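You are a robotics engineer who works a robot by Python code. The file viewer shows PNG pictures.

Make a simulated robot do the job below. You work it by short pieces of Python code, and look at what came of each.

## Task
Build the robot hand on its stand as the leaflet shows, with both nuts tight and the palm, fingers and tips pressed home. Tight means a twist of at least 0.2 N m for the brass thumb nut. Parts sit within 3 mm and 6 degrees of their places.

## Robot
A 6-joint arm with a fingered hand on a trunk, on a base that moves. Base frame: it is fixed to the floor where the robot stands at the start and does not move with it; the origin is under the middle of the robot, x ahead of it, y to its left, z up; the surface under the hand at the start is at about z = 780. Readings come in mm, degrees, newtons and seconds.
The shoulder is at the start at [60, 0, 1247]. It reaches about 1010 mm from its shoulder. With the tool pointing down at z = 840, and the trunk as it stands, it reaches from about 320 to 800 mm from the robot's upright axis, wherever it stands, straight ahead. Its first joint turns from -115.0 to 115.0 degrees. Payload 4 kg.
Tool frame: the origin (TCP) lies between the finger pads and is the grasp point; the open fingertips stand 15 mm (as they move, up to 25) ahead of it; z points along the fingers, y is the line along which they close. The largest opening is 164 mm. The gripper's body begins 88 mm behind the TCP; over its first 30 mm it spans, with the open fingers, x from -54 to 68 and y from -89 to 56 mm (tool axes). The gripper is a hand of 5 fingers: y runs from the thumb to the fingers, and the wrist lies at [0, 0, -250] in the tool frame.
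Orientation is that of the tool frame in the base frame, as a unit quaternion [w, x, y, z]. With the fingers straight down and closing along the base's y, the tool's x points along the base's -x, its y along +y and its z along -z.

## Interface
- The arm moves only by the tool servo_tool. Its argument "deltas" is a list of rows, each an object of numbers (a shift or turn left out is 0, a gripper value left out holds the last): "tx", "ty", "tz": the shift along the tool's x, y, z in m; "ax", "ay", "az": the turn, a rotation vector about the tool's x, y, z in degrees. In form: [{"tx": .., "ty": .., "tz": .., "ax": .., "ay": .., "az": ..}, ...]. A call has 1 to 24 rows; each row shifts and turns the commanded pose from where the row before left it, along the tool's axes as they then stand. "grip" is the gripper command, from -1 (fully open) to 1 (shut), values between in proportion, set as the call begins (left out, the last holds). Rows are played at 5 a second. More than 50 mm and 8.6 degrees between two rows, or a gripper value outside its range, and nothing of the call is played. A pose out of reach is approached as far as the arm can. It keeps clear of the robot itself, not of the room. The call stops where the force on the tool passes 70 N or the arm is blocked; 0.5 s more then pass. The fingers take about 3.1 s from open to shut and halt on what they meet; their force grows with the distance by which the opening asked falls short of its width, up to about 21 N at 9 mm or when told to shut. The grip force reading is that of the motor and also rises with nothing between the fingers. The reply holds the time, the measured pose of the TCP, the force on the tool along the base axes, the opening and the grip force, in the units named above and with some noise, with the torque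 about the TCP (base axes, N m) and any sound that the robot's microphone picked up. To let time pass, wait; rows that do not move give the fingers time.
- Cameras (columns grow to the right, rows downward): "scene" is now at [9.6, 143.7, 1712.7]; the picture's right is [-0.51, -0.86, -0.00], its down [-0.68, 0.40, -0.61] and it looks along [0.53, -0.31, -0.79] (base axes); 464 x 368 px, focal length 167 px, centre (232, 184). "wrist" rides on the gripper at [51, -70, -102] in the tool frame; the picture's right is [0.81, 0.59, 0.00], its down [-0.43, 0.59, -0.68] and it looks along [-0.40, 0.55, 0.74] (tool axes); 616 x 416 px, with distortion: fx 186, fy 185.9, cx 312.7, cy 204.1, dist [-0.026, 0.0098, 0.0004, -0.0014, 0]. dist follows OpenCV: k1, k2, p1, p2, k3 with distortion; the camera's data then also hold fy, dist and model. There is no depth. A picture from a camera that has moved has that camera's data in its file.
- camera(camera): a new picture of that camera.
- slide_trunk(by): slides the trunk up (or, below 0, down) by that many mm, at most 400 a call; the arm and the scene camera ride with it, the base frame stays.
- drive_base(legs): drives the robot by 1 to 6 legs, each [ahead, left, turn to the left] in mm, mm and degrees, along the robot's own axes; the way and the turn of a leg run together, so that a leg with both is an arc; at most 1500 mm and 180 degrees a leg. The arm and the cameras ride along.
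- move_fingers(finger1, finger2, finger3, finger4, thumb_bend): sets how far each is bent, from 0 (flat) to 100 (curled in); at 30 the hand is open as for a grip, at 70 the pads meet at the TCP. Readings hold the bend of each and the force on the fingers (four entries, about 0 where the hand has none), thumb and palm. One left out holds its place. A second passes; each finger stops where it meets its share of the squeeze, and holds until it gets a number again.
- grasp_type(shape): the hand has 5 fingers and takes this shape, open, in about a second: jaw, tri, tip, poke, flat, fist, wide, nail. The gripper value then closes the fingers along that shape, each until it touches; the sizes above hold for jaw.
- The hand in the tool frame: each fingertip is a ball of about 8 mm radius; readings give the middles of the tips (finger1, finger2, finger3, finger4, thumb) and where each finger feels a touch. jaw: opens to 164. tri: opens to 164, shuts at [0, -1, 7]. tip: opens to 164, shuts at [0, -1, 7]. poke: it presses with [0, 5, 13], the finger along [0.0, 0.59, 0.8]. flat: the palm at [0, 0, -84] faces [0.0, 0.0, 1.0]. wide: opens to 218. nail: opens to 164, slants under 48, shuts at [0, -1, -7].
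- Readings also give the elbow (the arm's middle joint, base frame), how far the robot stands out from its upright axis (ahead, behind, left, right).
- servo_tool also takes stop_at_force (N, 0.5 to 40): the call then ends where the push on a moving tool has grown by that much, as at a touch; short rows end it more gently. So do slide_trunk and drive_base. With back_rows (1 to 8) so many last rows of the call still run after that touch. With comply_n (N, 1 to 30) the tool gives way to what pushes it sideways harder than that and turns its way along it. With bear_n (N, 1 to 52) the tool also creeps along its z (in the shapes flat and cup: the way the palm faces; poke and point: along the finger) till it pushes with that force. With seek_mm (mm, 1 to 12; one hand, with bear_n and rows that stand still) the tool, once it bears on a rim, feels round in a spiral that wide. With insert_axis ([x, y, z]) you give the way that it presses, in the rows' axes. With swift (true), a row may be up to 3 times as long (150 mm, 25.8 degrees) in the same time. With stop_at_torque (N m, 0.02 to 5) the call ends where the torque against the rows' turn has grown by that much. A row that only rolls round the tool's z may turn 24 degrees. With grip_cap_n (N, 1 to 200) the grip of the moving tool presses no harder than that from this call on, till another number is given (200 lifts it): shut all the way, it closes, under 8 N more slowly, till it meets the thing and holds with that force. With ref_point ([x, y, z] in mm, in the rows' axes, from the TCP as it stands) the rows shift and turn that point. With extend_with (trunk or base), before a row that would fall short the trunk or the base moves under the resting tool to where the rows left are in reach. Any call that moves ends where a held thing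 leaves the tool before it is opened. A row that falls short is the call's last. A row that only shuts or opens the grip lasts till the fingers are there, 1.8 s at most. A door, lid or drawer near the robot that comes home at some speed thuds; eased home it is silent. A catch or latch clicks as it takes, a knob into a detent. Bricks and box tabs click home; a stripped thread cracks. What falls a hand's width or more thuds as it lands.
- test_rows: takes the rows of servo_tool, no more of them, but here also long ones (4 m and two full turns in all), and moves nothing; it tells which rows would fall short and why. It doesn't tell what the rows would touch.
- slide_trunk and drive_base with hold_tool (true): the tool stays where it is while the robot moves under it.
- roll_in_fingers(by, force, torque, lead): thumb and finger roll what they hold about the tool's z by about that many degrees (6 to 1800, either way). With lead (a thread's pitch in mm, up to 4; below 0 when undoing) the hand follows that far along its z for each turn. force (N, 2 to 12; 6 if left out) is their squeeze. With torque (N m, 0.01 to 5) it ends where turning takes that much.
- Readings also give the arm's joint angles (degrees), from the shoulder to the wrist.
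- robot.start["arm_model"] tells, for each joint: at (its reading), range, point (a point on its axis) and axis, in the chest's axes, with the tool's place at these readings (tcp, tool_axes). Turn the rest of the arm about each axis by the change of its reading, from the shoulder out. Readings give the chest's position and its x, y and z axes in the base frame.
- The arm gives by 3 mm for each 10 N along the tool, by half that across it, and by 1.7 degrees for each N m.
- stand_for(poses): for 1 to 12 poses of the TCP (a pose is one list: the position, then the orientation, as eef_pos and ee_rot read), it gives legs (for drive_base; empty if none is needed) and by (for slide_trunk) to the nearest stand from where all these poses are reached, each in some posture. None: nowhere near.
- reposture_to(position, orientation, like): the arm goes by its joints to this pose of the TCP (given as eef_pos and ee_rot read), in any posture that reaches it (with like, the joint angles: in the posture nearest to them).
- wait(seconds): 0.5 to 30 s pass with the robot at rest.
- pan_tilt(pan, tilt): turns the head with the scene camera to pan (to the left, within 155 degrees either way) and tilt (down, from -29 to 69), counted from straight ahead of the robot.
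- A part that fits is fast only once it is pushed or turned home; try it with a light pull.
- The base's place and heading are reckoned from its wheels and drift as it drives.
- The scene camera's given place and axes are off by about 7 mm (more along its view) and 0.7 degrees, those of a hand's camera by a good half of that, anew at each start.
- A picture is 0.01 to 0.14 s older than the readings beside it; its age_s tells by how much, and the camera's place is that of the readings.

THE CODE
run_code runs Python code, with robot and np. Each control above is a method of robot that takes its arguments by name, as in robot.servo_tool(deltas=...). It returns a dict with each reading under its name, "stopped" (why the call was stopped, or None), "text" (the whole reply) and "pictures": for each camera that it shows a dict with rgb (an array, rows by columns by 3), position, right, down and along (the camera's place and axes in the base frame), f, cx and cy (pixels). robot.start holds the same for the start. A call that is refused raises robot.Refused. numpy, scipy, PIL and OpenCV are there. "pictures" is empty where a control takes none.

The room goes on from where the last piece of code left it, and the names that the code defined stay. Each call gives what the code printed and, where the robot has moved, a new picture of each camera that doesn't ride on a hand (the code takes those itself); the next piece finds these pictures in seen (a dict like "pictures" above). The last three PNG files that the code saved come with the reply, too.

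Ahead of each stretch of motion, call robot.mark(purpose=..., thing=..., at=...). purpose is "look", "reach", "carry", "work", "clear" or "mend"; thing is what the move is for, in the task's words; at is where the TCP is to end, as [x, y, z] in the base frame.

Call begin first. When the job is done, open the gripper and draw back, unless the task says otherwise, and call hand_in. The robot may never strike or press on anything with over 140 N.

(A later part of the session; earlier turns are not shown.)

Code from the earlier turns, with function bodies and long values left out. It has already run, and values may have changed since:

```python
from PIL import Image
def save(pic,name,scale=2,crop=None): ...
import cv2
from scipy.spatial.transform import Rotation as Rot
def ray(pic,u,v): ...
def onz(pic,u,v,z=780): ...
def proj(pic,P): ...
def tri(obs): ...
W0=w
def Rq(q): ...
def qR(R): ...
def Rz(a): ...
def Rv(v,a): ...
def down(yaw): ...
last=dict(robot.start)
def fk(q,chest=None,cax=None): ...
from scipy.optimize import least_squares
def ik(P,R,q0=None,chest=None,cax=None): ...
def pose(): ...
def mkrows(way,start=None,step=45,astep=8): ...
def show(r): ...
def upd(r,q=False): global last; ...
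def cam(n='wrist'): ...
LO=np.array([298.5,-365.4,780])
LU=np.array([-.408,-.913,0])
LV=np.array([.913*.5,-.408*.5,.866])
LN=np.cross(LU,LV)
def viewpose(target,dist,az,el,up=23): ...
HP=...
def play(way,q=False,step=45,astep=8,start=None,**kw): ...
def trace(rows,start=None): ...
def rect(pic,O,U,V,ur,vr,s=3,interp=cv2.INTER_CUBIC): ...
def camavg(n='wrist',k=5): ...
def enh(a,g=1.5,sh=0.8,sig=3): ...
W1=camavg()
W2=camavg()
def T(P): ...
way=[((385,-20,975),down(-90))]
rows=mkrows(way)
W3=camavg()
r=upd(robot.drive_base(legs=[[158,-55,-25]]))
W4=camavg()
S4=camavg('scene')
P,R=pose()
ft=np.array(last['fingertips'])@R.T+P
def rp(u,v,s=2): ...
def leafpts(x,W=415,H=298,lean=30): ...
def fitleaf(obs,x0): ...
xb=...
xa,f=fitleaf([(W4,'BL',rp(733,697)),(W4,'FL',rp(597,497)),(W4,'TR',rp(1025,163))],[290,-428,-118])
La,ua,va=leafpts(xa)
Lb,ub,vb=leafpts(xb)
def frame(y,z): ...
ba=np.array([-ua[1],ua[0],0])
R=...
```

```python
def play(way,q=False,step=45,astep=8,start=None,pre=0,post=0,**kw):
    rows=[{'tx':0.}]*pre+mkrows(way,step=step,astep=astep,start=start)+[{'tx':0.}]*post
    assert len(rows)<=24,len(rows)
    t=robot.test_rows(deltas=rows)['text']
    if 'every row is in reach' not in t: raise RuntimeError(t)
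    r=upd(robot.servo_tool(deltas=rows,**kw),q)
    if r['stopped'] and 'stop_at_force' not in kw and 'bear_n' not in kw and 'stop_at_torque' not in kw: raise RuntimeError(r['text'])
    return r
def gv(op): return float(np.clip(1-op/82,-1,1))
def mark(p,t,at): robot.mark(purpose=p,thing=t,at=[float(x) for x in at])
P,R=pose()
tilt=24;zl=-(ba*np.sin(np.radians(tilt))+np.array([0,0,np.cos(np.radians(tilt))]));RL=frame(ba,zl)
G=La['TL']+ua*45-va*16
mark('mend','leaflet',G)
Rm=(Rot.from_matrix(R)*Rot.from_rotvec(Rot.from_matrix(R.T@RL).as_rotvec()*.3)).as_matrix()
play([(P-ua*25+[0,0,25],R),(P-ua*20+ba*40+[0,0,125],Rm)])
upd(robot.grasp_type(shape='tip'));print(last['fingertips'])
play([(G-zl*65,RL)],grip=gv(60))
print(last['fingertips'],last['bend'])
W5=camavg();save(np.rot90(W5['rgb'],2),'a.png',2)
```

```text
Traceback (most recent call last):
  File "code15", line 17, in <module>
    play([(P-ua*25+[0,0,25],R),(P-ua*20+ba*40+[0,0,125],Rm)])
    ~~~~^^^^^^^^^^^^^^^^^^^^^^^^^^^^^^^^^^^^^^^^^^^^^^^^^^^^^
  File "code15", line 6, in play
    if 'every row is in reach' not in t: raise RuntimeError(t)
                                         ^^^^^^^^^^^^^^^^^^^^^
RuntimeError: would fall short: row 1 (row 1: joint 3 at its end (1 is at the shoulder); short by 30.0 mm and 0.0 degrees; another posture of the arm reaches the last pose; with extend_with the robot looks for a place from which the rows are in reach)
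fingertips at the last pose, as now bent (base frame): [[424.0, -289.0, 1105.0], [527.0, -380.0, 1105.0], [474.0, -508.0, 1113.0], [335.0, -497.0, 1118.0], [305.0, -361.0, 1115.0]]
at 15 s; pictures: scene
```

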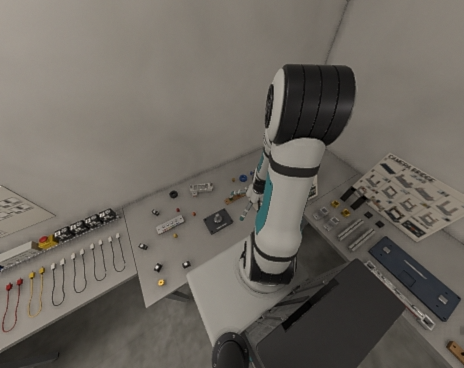

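```python
P,R=pose()
def slerp(A,B,t): return A@Rot.from_rotvec(Rot.from_matrix(A.T@B).as_rotvec()*t).as_matrix()
Rv0=frame(R[:,1],[0,0,-1])
way=[(P-ua*25+ba*5+[0,0,20],slerp(R,Rv0,.6)),(P-ua*25+ba*25+[0,0,120],slerp(Rv0,RL,.2))]
rows=mkrows(way);print(robot.test_rows(deltas=rows)['text'])
ftw=np.array(last['fingertips']);na=np.cross(ua,va)
for p_,r_ in trace(rows):
    t=ftw[[2,3]]@r_.T+p_-La['BL'];print(p_,ik(p_,r_)[0][3].round(),np.stack([t@ua,t@va,t@na],1).ravel())
t=ftw[[2,3]]@R.T+P-La['BL'];print(np.stack([t@ua,t@va,t@na],1).ravel())
```

```text
every row is in reach
fingertips at the last pose, as now bent (base frame): [[411.0, -278.0, 1109.0], [516.0, -367.0, 1098.0], [466.0, -496.0, 1097.0], [327.0, -488.0, 1108.0], [294.0, -353.0, 1117.0]]
[ 384.3 -386.9  993.6] 144.0 [-28.4 284.7 -27.4  35.9 216.7  76. ]
[ 390.1 -390.1 1026.9] 140.0 [-27.2 312.2 -19.5  35.8 248.7  87.4]
[ 396.  -393.4 1060.3] 136.0 [-26.1 339.5 -11.5  35.7 280.7  98.8]
[ 401.8 -396.6 1093.6] 132.0 [-25.  366.7  -3.1  35.6 312.7 110.2]
[ -4.  274.3 -24.5  60.2 198.7  73.5]
at 15 s; pictures: scene
```

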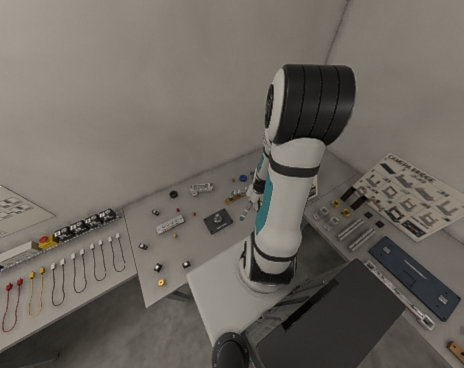

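```python
play(way)
upd(robot.grasp_type(shape='tip'));print(last['fingertips'])
W5a=camavg()
play([(G-zl*62,RL)],grip=gv(60),post=4)
print(last['fingertips'],last['bend'])
W5=camavg();save(np.rot90(W5a['rgb'],2),'a.png',2);save(np.rot90(W5['rgb'],2),'b.png',2)
```

```text
{'time': 16.6, 'stopped': None, 'eef_pos': [401.8, -394.2, 1095.1], 'ft_force': [-0.1, 0.0, -1.1], 'torque': [0.01, 0.0, -0.01], 'opening': 217.7, 'gripper_force': 0.0, 'finger forces': [0.0, 0.0, 0.0, 0.1, 0.1, 0.0], 'joint angles': [27.5, 1.6, 0.0, 132.6, -2.6, 49.9, -28.6]}
{'time': 17.5, 'stopped': None, 'eef_pos': [401.8, -394.2, 1094.9], 'ft_force': [-0.1, 0.2, 0.8], 'torque': [0.0, -0.02, 0.01], 'opening': 164.1, 'gripper_force': 0.1, 'finger forces': [0.0, 0.1, 0.1, 0.0, 0.0, 0.0], 'joint angles': [27.5, 1.7, 0.0, 132.6, -2.5, 49.8, -28.7]}
[[113.4, -35.6, -10.7], [53.1, 73.7, 7.2], [-52.5, 73.3, 6.4], [-113.2, -36.9, -9.9], [-0.5, -90.7, 5.9]]
{'time': 20.3, 'stopped': None, 'eef_pos': [414.4, -549.1, 1082.0], 'ft_force': [0.1, 0.4, 0.2], 'torque': [-0.02, -0.01, -0.02], 'opening': 59.9, 'gripper_force': 0.0, 'finger forces': [0.1, 0.1, 0.0, 0.0, 0.0, 0.0], 'joint angles': [32.7, 33.3, 0.0, 93.2, -11.8, 75.3, -23.6]}
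[[112.8, -36.8, -11.1], [22.3, 30.2, 5.7], [-22.2, 30.3, 5.9], [-112.8, -37.8, -10.4], [0.2, -37.8, 5.8]] [0.0, 56.0, 56.0, 0.0, 55.0]
at 20 s; pictures: scene, a.png, b.png
```

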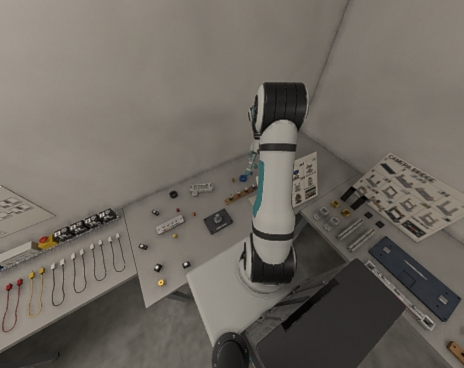

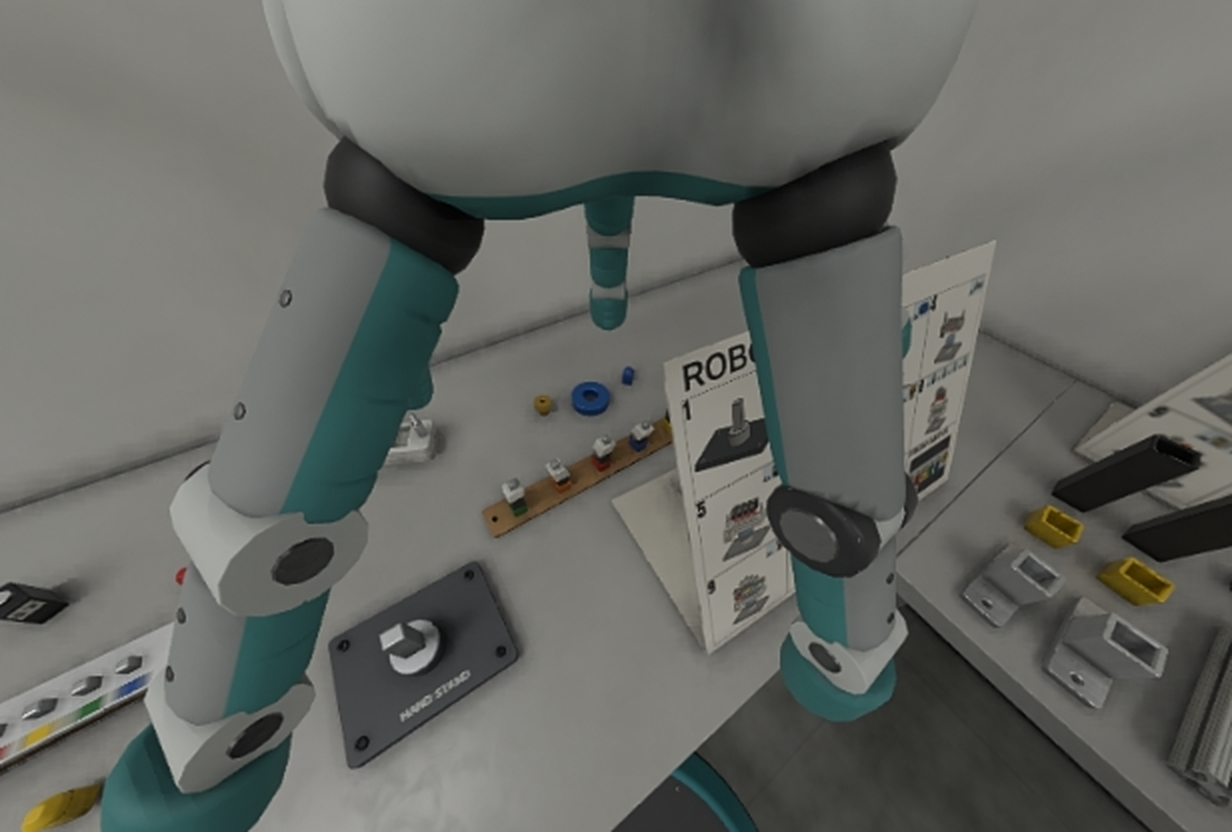

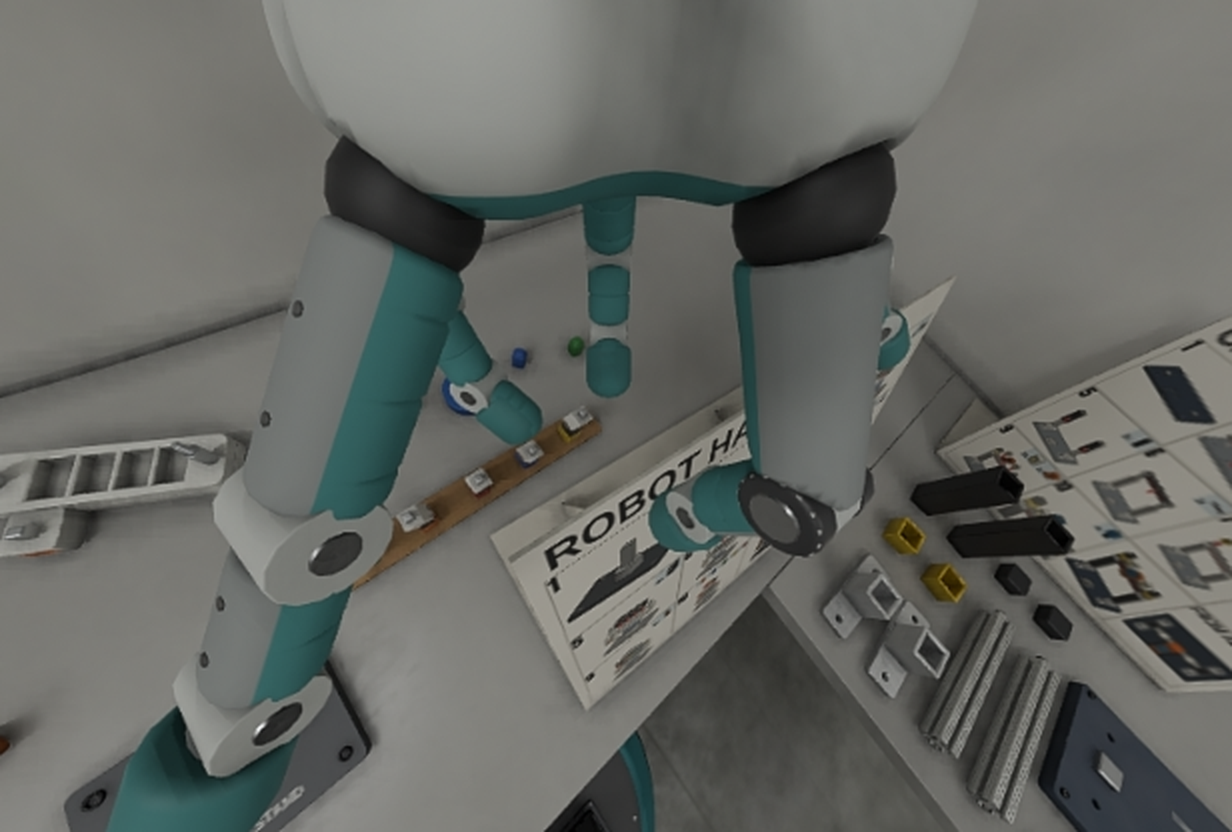

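```python
TL,e=tri([(W5a,*rp(664,363)),(W5,*rp(490,537))]);print(TL,e)
TR,e=tri([(W4,*rp(1025,163)),(W5a,*rp(996,240)),(W5,*rp(955,276))]);print(TR,e)
BLc,e=tri([(W4,*rp(733,697)),(W5a,*rp(708,655)),(W5,*rp(587,711))]);print(BLc,e)
print(La['TL'],La['TR'])
def view(pic,name,crop=None,s=2,pts=None,circ=None,lines=None,g=1.4,sh=.4):
    """turned by 180 deg; crop given in the x2 turned picture's coordinates"""
    a=np.ascontiguousarray(np.rot90(pic['rgb'],2))
    if crop is None: crop=(0,0,1232,832)
    x0,y0,x1,y1=[c//2 for c in crop]
    a=cv2.resize(a[y0:y1,x0:x1],None,fx=s,fy=s,interpolation=cv2.INTER_CUBIC);a=enh(a,g,sh,s*.9)
    def tp(X):
        m=proj(pic,X);return np.stack([(616-m[:,0]-.5-x0)*s-.5,(416-m[:,1]-.5-y0)*s-.5],1)
    if pts is not None:
        for u,v in tp(pts): cv2.drawMarker(a,(int(round(u)),int(round(v))),(255,0,255),cv2.MARKER_CROSS,9,1)
    for L in (lines or []):
        cv2.polylines(a,[np.round(tp(L)*16).astype(np.int32)],False,(0,255,0),1,cv2.LINE_AA,4)
    if name: Image.fromarray(a).save(name)
    return a
def ball(pic,C,r):
    d=C-pic['position'];D=np.linalg.norm(d);d=d/D;a=np.cross(d,[0,0,1.]);a/=np.linalg.norm(a);b=np.cross(d,a);t=np.linspace(0,2*np.pi,40)[:,None]
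    return C-d*r*r/D+r*np.sqrt(1-r*r/D/D)*(a*np.cos(t)+b*np.sin(t))
P,R=pose();ft=np.array(last['fingertips'])@R.T+P
view(W5,'a.png',(400,280,820,600),6,pts=ft,lines=[ball(W5,f,8) for f in ft])
```

```text
[ 428.2 -503.1 1035.9] [5.6, 5.6]
[ 220.5 -862.5 1041.8] [0.2, 0.5, 0.3]
[ 289.5 -425.5  787. ] [1.1, 0.6, 1.5]
[ 420.6 -500.1 1038.1] [ 219.  -862.8 1038.1]
at 20 s; pictures: a.png
```

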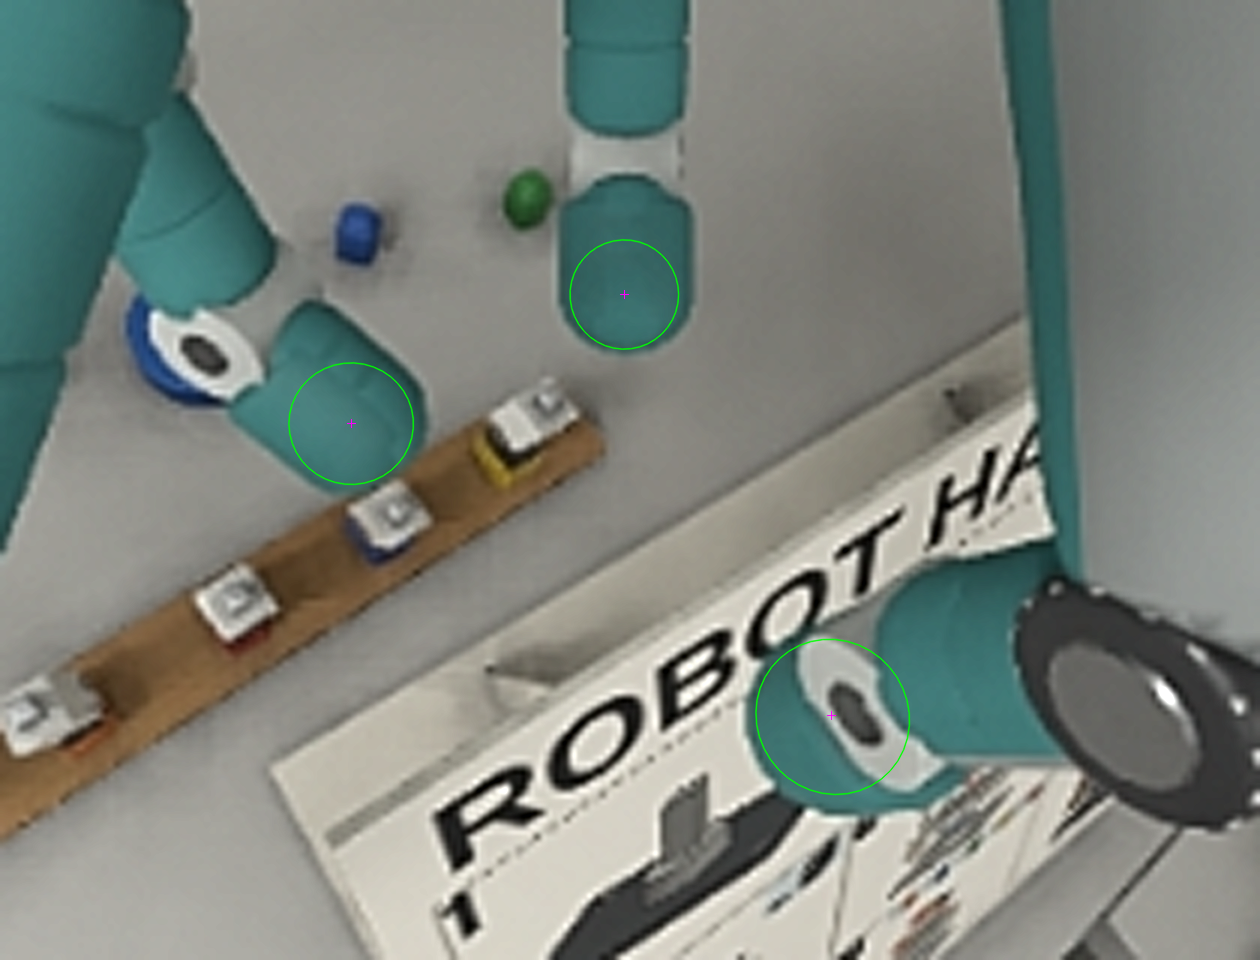

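```python
TL,e=tri([(W5a,*rp(664,363)),(W5,*rp(400+331/3,280+850/3))]);print(TL,e)
ua=(TR-TL);ua[2]=0;ua/=np.linalg.norm(ua);va=TL-BLc;va-=ua*(va@ua);va/=np.linalg.norm(va);na=np.cross(ua,va)
print(np.degrees(np.arctan2(ua[1],ua[0])),np.degrees(np.arccos(va[2])))
# before, measured the same way
TLb,e=tri([(W1,*rp(201,340)),(W0,226,187)]);print(TLb,e)
TRb,e=tri([(W1,*rp(752,342)),(W2,*rp(1058,265))]);print(TRb,e)
BLb,e=tri([(W3,*rp(831,571)),(W2,*rp(378,779)),(W1,*rp(53,826)),(W0,331,103.4)]);print(BLb,e)
print(np.degrees(np.arctan2((TRb-TLb)[1],(TRb-TLb)[0])))
P,R=pose()
G=TL+ua*48-va*12-na*1;print(G,R.T@(G-P))
```

```text
[ 420.4 -496.8 1042.6] [0.2, 0.2]
-118.66437391047532 30.257388800121507
[ 433.8 -433.9 1045.1] [5.1, 5.1]
[ 257.2 -812.3 1043.3] [0.7, 0.7]
[ 298.7 -372.8  788.3] [2.4, 2.2, 4.9, 5.2]
-115.02472231597555
[ 392.9 -536.4 1031.7] [ 0.7 -2.1 56.1]
at 20 s; pictures: none, as the robot has not moved
```

```python
G=TL+ua*48-va*12-na*2
RL=frame(-na,R[:,2]);RL=frame(np.array([-ua[1],ua[0],0]),R[:,2])
mark('mend','leaflet',G)
play([(G,RL)],step=20,grip=gv(40),stop_at_force=3)
print(last['fingertips'],last.get('touch'))
W6=cam();view(W6,'a.png',(400,280,820,600),5)
```

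```text
{'time': 23.1, 'stopped': None, 'eef_pos': [393.6, -536.3, 1031.2], 'ft_force': [0.1, 0.5, 0.2], 'torque': [0.0, 0.01, 0.0], 'opening': 39.8, 'gripper_force': 0.0, 'finger forces': [0.0, 0.1, 0.0, 0.0, 0.1, 0.0], 'joint angles': [33.8, 35.1, 0.0, 99.0, -12.8, 67.7, -22.8]}
[[110.6, -35.8, -8.8], [15.6, 21.5, 6.2], [-16.6, 22.6, 6.8], [-110.6, -36.3, -8.9], [-0.3, -28.0, 6.7]] [None, None, [-67.4, 79.8, -34.5], None, None]
at 23 s; pictures: scene, a.png
```

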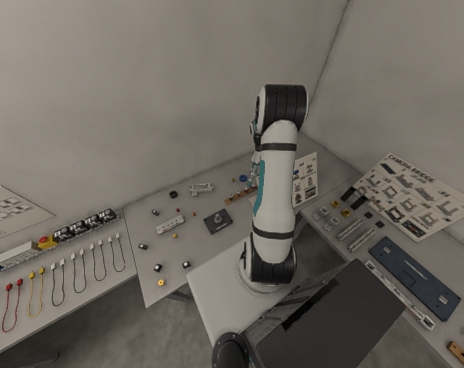

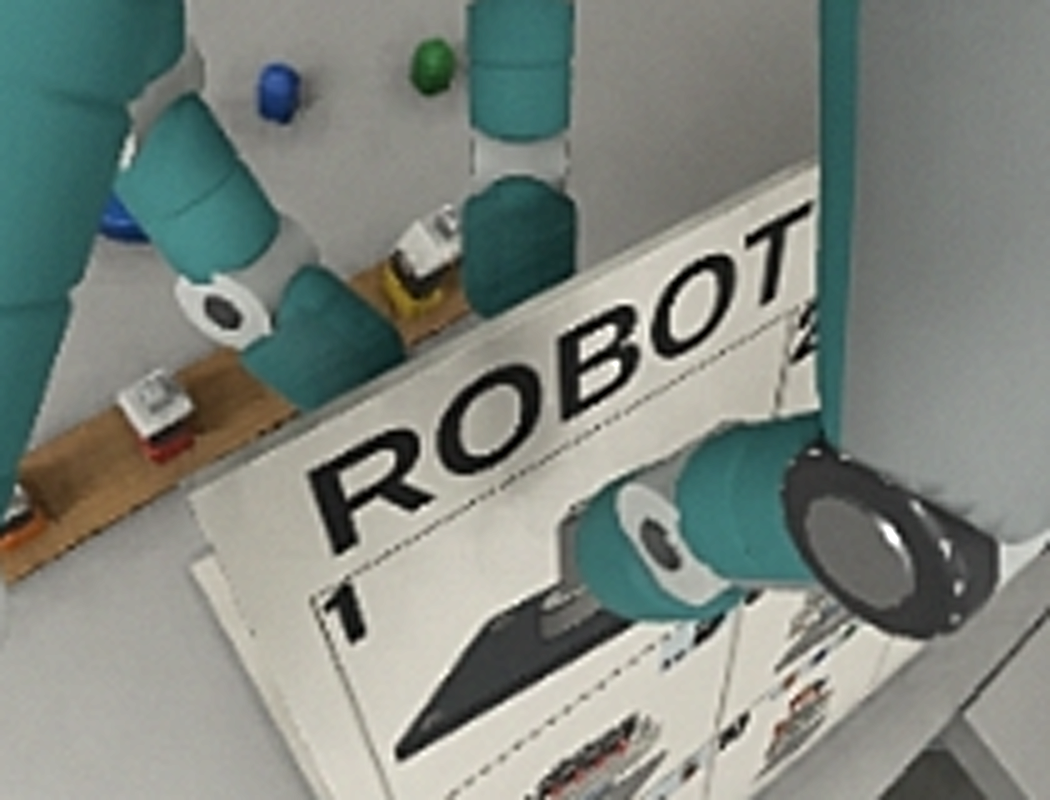

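```python
def upd(r,q=False):
    global last
    last=dict(last);last.pop('touch',None);last.update({k:v for k,v in r.items() if k!='pictures'})
    if not q: show(r)
    return r
def grip(op=None,cap=None,n=1,q=False,**kw):
    if cap is not None: kw['grip_cap_n']=cap
    r=upd(robot.servo_tool(deltas=[{'tx':0.}]*n,grip=1. if op is None else gv(op),**kw),q)
    if not q: print('   tips',[r['fingertips'][i] for i in (1,2,4)],'touch',r.get('touch'))
    return r
grip(cap=4)
```

```text
{'time': 25.0, 'stopped': None, 'eef_pos': [393.8, -536.2, 1030.9], 'ft_force': [-0.4, -0.2, 0.2], 'torque': [0.07, 0.0, -0.01], 'opening': 0.1, 'gripper_force': 3.4, 'finger forces': [0.1, 0.1, 4.8, 0.0, 4.9, 0.0], 'joint angles': [33.8, 35.1, 0.0, 99.0, -12.8, 67.7, -22.8]}
   tips [[6.6, 7.8, 7.6], [-6.6, 5.7, 8.6], [-0.5, -8.6, 6.4]] touch [None, None, [-4.1, 3.2, 8.0], None, [0.0, -2.7, 7.0]]
at 25 s; pictures: scene
```

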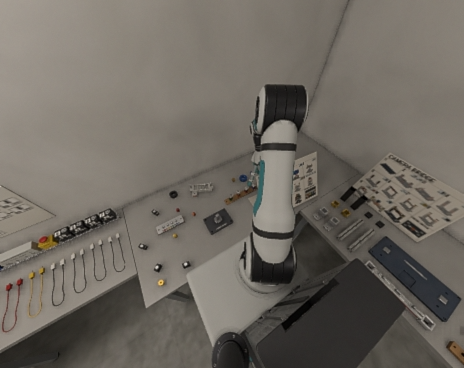

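```python
W7=cam();view(W7,'a.png',(400,280,820,600),5);view(W7,'b.png');print(last['text'])
```

```text
time: 25.0
eef_pos: [393.8, -536.2, 1030.9]
ee_rot: [-0.182, 0.841, 0.498, -0.107]
ft_force: [-0.4, -0.2, 0.2]
mean force: [-0.12, -0.19, 0.2]
torque: [0.07, 0.0, -0.01]
opening: 0.1
gripper_force: 3.4
shape: tip
bend: [9.0, 69.0, 69.0, 9.0, 70.0]
finger forces: [0.1, 0.1, 4.8, 0.0, 4.9, 0.0]
fingertips: [[107.8, -34.4, -6.1], [6.6, 7.8, 7.6], [-6.6, 5.7, 8.6], [-106.5, -35.2, -5.7], [-0.5, -8.6, 6.4]]
touch: [-, -, [-4.1, 3.2, 8.0], -, [0.0, -2.7, 7.0]]
joint angles: [33.8, 35.1, 0.0, 99.0, -12.8, 67.7, -22.8]
elbow: [317.2, -313.7, 1514.1]
joints allow a turn about the tool's z of: [190.0, -150.0]
trunk travel left (down, up): [-775.0, 215.0]
robot x, y, heading: [140.6, -86.2, -24.8]
stands out: [584.0, 352.0, 319.0, 419.0]
chest position: [142.5, -89.0, 1246.6]
chest axes: [[0.9067, -0.4218, -0.0015], [0.4218, 0.9067, 0.0004], [0.0011, -0.001, 1.0]]
head pan, tilt: [-30.7, 52.3]
at 25 s; pictures: a.png, b.png
```

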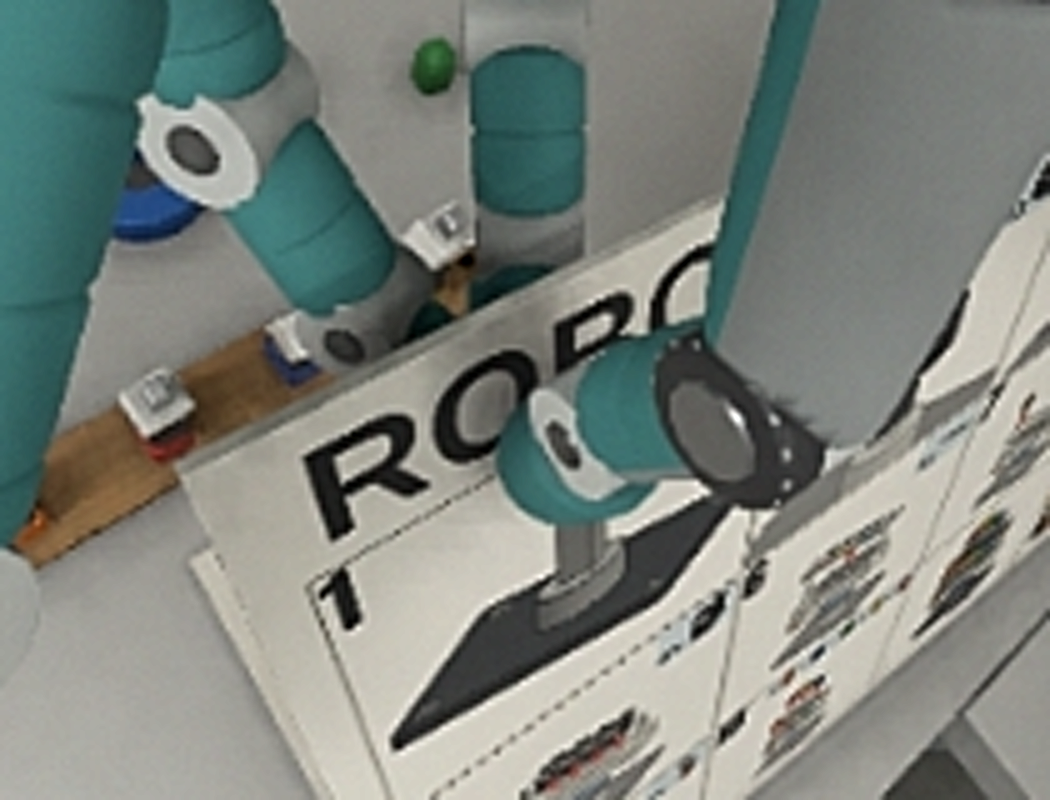

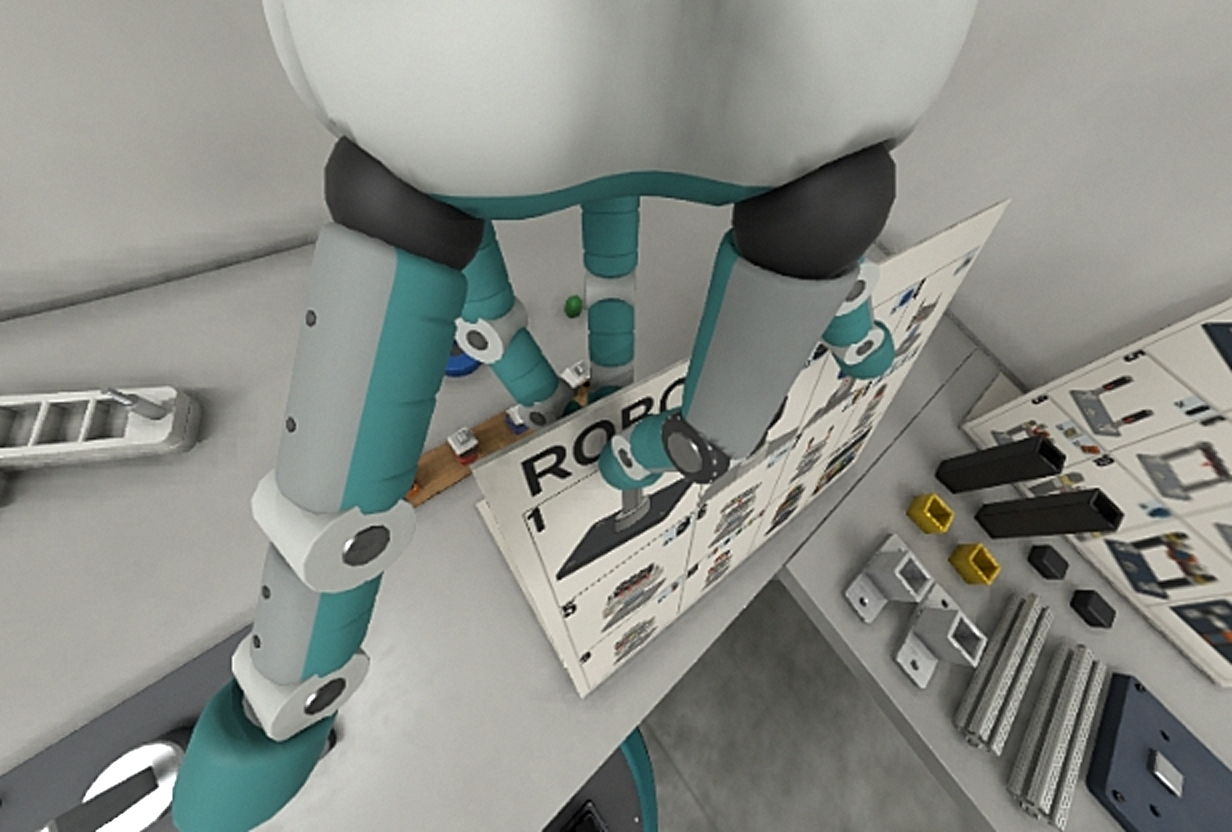

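```python
P,R=pose();P1=P+[14,56,0];R1=Rz(3.5)@R
mark('mend','leaflet',P1)
play([(P1,R1)],step=7,stop_at_force=6)
grip(40)
W8=camavg();view(W8,'a.png',pts=[BLb+[.5,-4.3,0],TRb+[.5,-4.3,0],[434,-437,1043]])
```

```text
{'time': 27.7, 'stopped': None, 'eef_pos': [407.1, -482.1, 1030.6], 'ft_force': [0.0, -1.5, 1.2], 'torque': [-0.04, 0.03, 0.01], 'opening': 0.1, 'gripper_force': 4.5, 'finger forces': [0.0, 0.0, 4.7, 0.1, 5.4, 0.1], 'joint angles': [28.7, 30.3, 0.0, 107.5, -12.6, 64.6, -20.7]}
{'time': 29.4, 'stopped': None, 'eef_pos': [407.2, -482.1, 1030.2], 'ft_force': [0.4, 0.5, 0.1], 'torque': [-0.02, 0.0, 0.01], 'opening': 40.1, 'gripper_force': 0.0, 'finger forces': [0.0, 0.0, 0.0, 0.0, 0.1, 0.0], 'joint angles': [28.7, 30.4, 0.0, 107.5, -12.5, 64.6, -20.7]}
   tips [[15.7, 22.1, 7.0], [-16.0, 22.9, 6.7], [0.0, -27.5, 5.9]] touch None
at 29 s; pictures: scene, a.png
```

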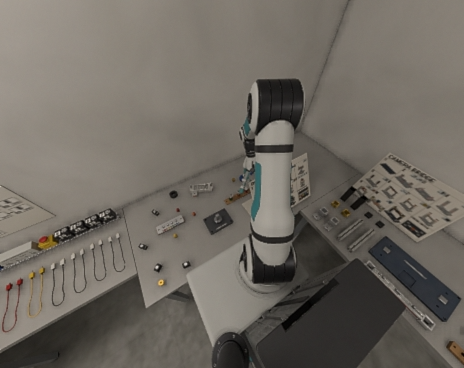

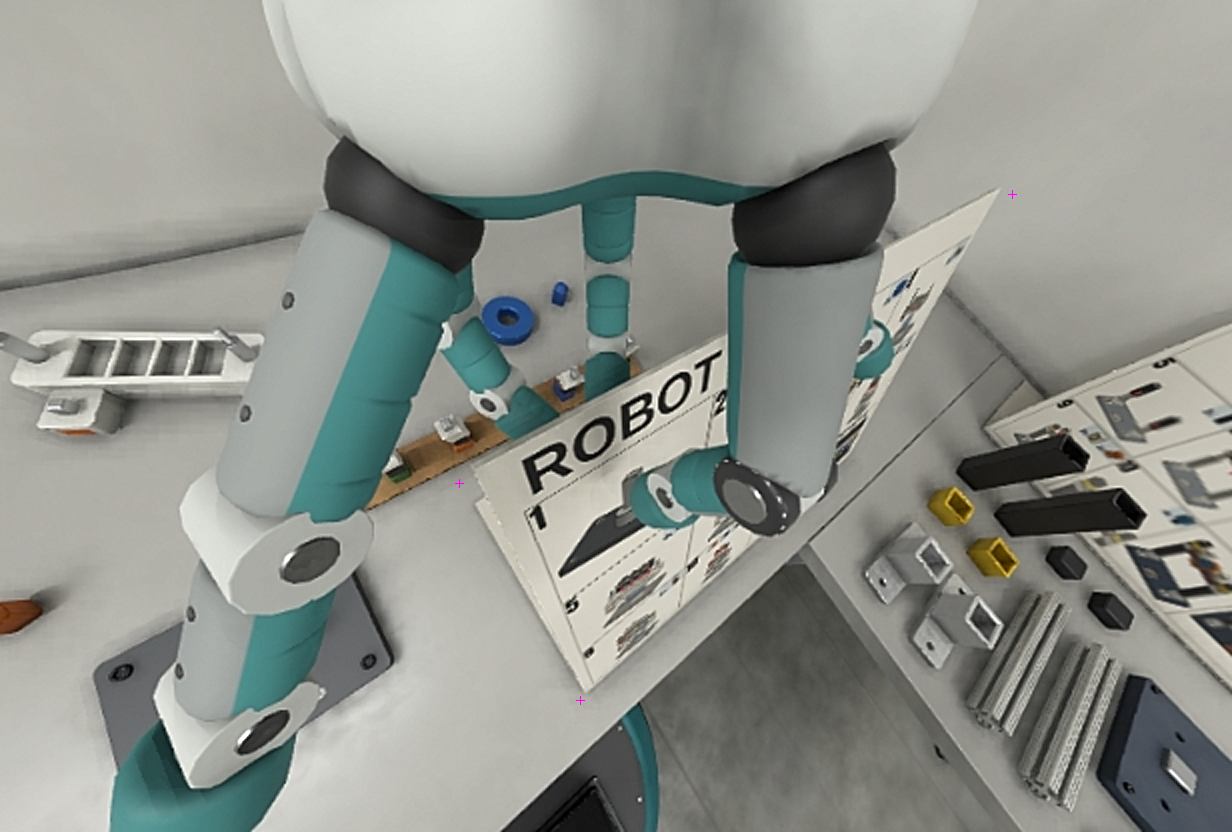

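```python
TH=-25.;RT=Rz(TH)
def B(X,Y=None,z=None): return RT@np.array(X if Y is None else [X,Y,z],float)
def T(P): return np.array(P,float)@RT
def D(yaw=0): return down(-90+TH+yaw)
def yawof(R): y=RT.T@R[:,1]; return float(np.degrees(np.arctan2(y[1],y[0])))
st,e=tri([(W5a,*rp(470,575)),(W4,*rp(394,576))]);print(T(st),e)
st,e=tri([(W5a,*rp(501,651)),(W4,*rp(413,681)),(W5,*rp(346,753)),(W8,*rp(368,662))]);print(T(st),e)
for u,v in ((343,646),(363,744),(470,575),(501,651)): print(T(onz(W5a,*rp(u,v),789)))
print('ring',T(onz(W4,*rp(130,468),792)),T(onz(S4,120+322/6,150+266/6,788)))
P,R=pose()
mark('reach','black ring',B(915,145,830))
play([(P-R[:,2]*48,R),(B(585,-130,1075),slerp(R,D(),.7)),(B(580,-25,960),D())],grip=gv(60))
W9=camavg();view(W9,'a.png')
```

```text
[629.7 -98.  800.2] [0.6, 0.6]
[550.9 -97.8 794.2] [0.4, 1.1, 1.1, 0.4]
[635.2  27.5 789. ]
[550.9  26.6 789. ]
[634.5 -97.5 789. ]
[552.  -96.9 789. ]
ring [918.1 130.5 792. ] [913.2 140.  788. ]
{'time': 31.9, 'stopped': None, 'eef_pos': [516.7, -264.3, 958.9], 'ft_force': [-0.1, 0.6, -0.5], 'torque': [-0.03, -0.02, 0.03], 'opening': 60.6, 'gripper_force': 0.0, 'finger forces': [0.0, 0.0, 0.1, 0.0, 0.1, 0.1], 'joint angles': [0.4, 19.9, 0.0, 136.8, -0.6, 23.2, 0.3]}
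at 32 s; pictures: scene, a.png
```

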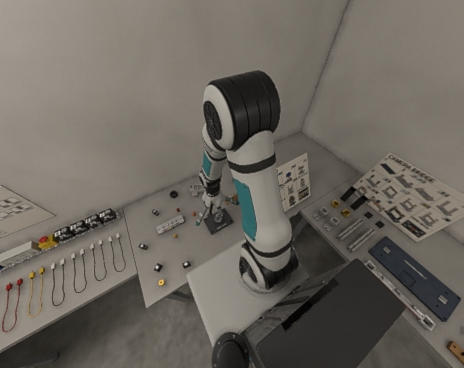

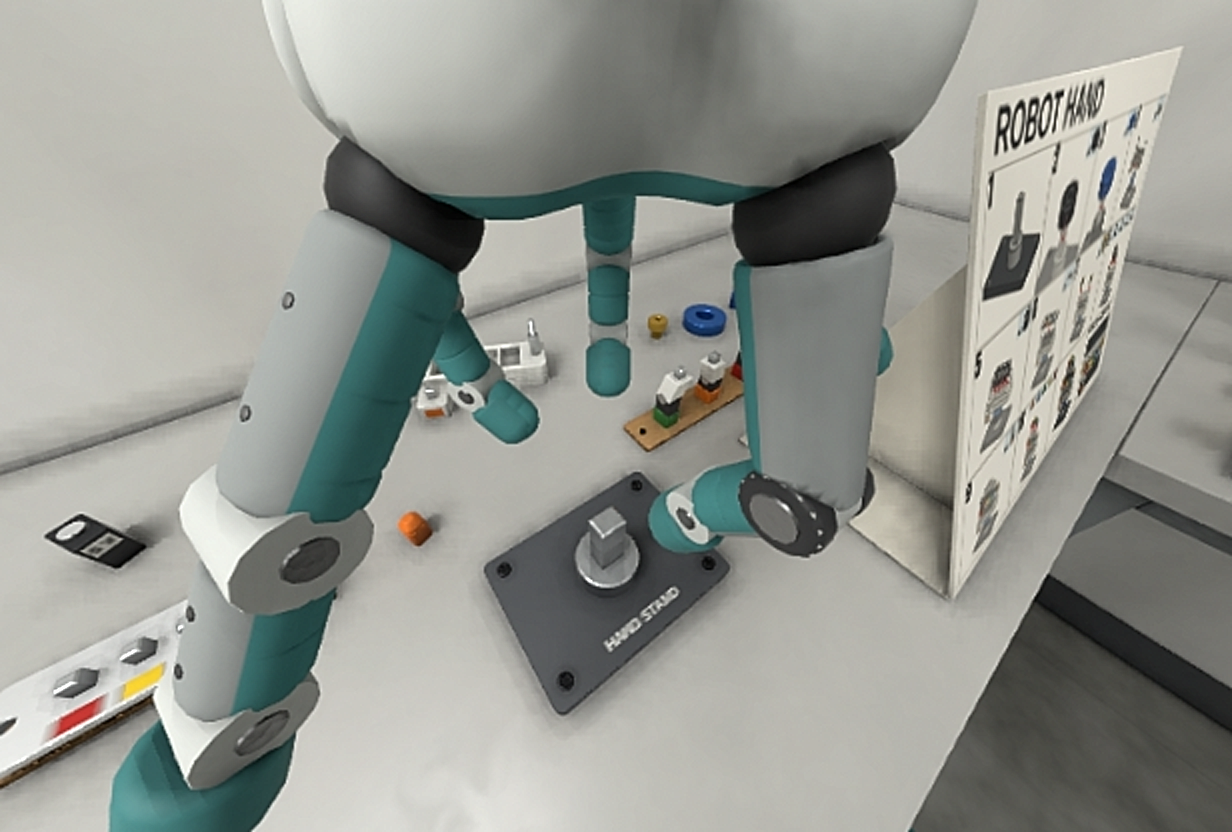

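```python
pt,e=tri([(W9,*rp(607,522)),(W5a,*rp(397,636))]);print(T(pt),e)
view(W9,'a.png',(470,450,750,730),8);view(W5a,'b.png',(310,540,540,780),8)
view(W9,'c.png',(0,400,460,800),5)
```

```text
[595.2 -35.3 849.8] [0.6, 0.6]
at 32 s; pictures: a.png, b.png, c.png
```

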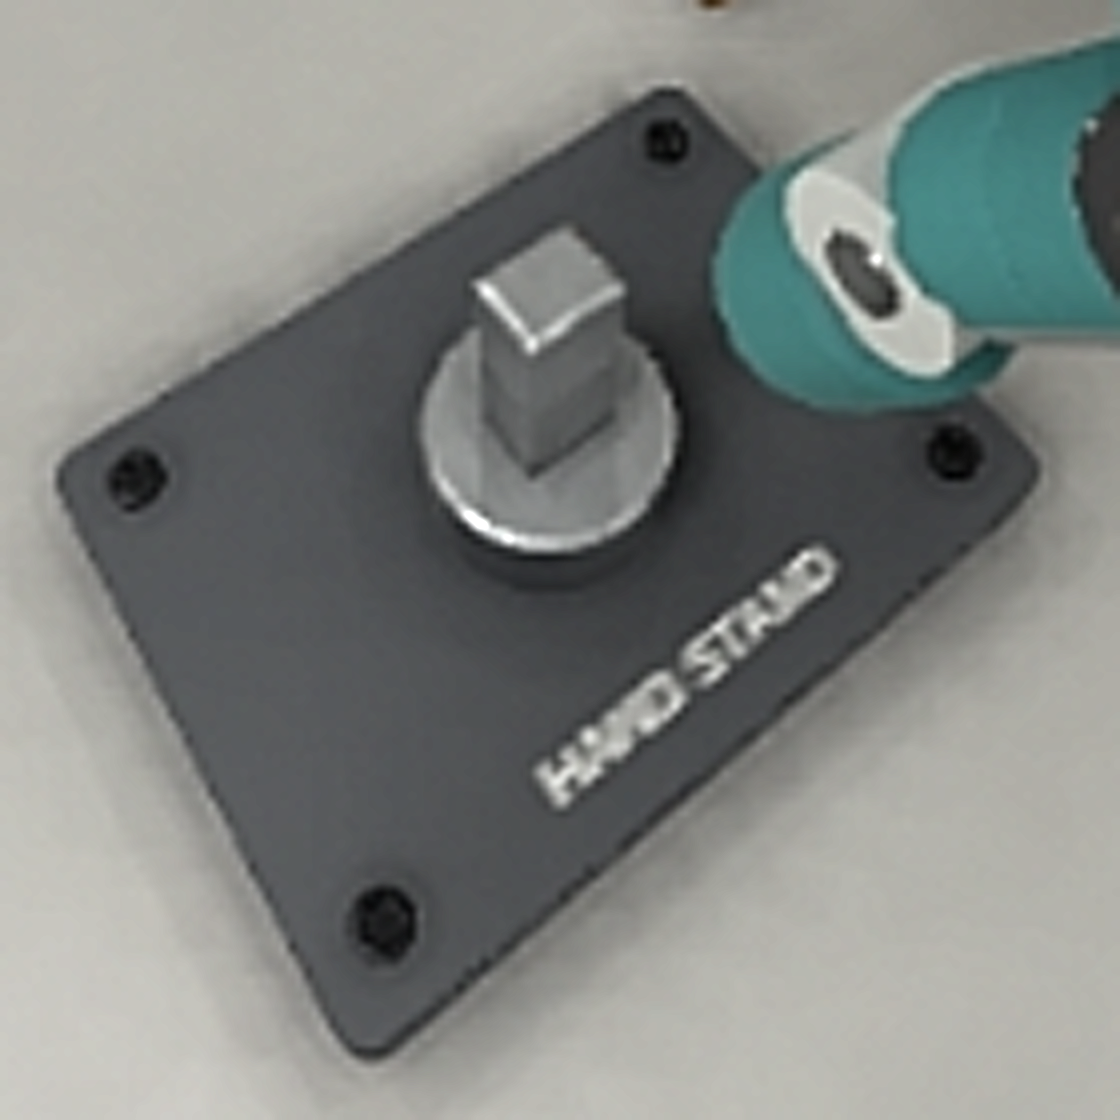

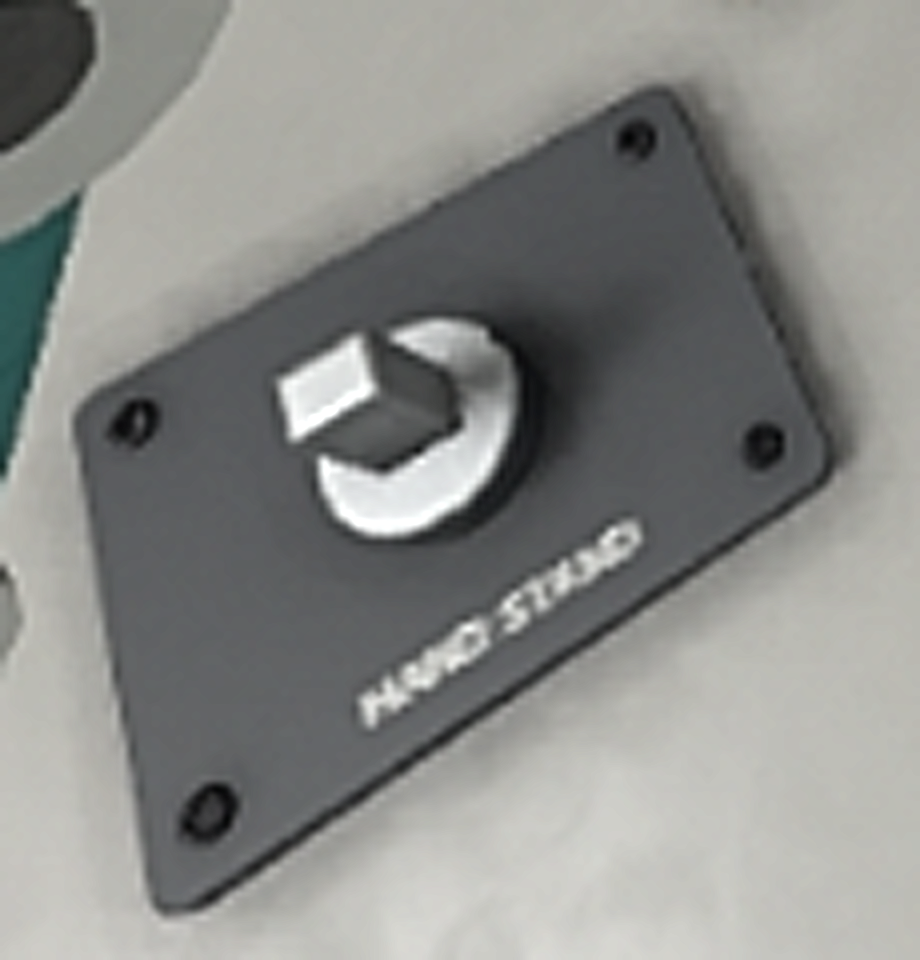

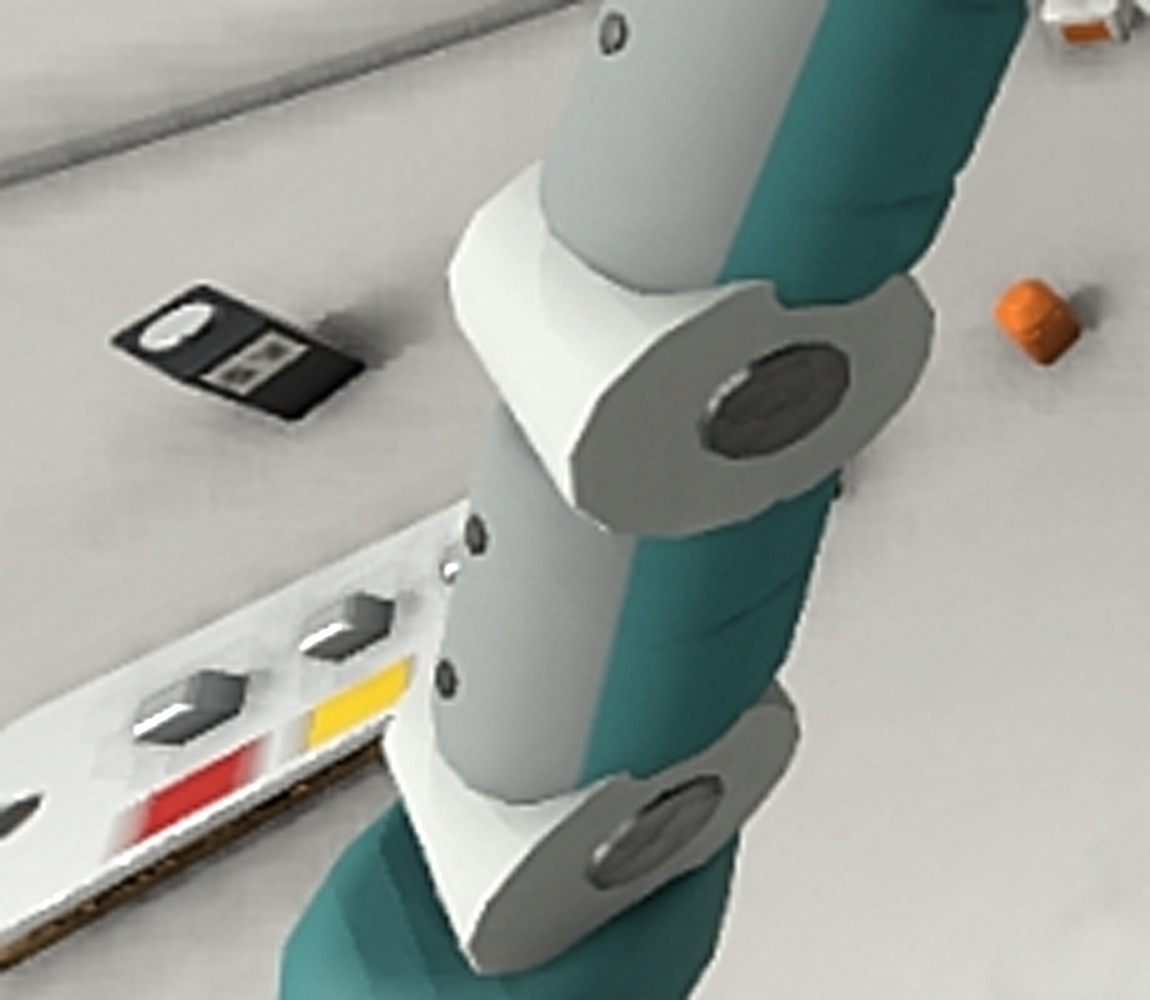

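```python
play([(B(622,-12,892),D())])
W10=camavg();view(W10,'a.png')
play([(B(870,122,860),D())],grip=gv(75))
W11=camavg();view(W11,'b.png')
```

```text
{'time': 33.4, 'stopped': None, 'eef_pos': [559.2, -274.6, 891.7], 'ft_force': [-1.0, 0.3, 0.0], 'torque': [0.02, 0.01, 0.0], 'opening': 60.6, 'gripper_force': 0.1, 'finger forces': [0.0, 0.1, 0.0, 0.0, 0.1, 0.0], 'joint angles': [-0.5, 34.5, 0.0, 127.4, 0.9, 17.8, -0.7]}
{'time': 35.4, 'stopped': None, 'eef_pos': [838.7, -261.7, 862.4], 'ft_force': [0.2, -0.3, -1.0], 'torque': [-0.05, 0.0, 0.0], 'opening': 74.4, 'gripper_force': 0.0, 'finger forces': [0.0, 0.0, 0.0, 0.1, 0.0, 0.2], 'joint angles': [-11.8, 64.6, 0.0, 68.6, 0.1, 46.8, 11.9]}
at 35 s; pictures: scene, a.png, b.png
```

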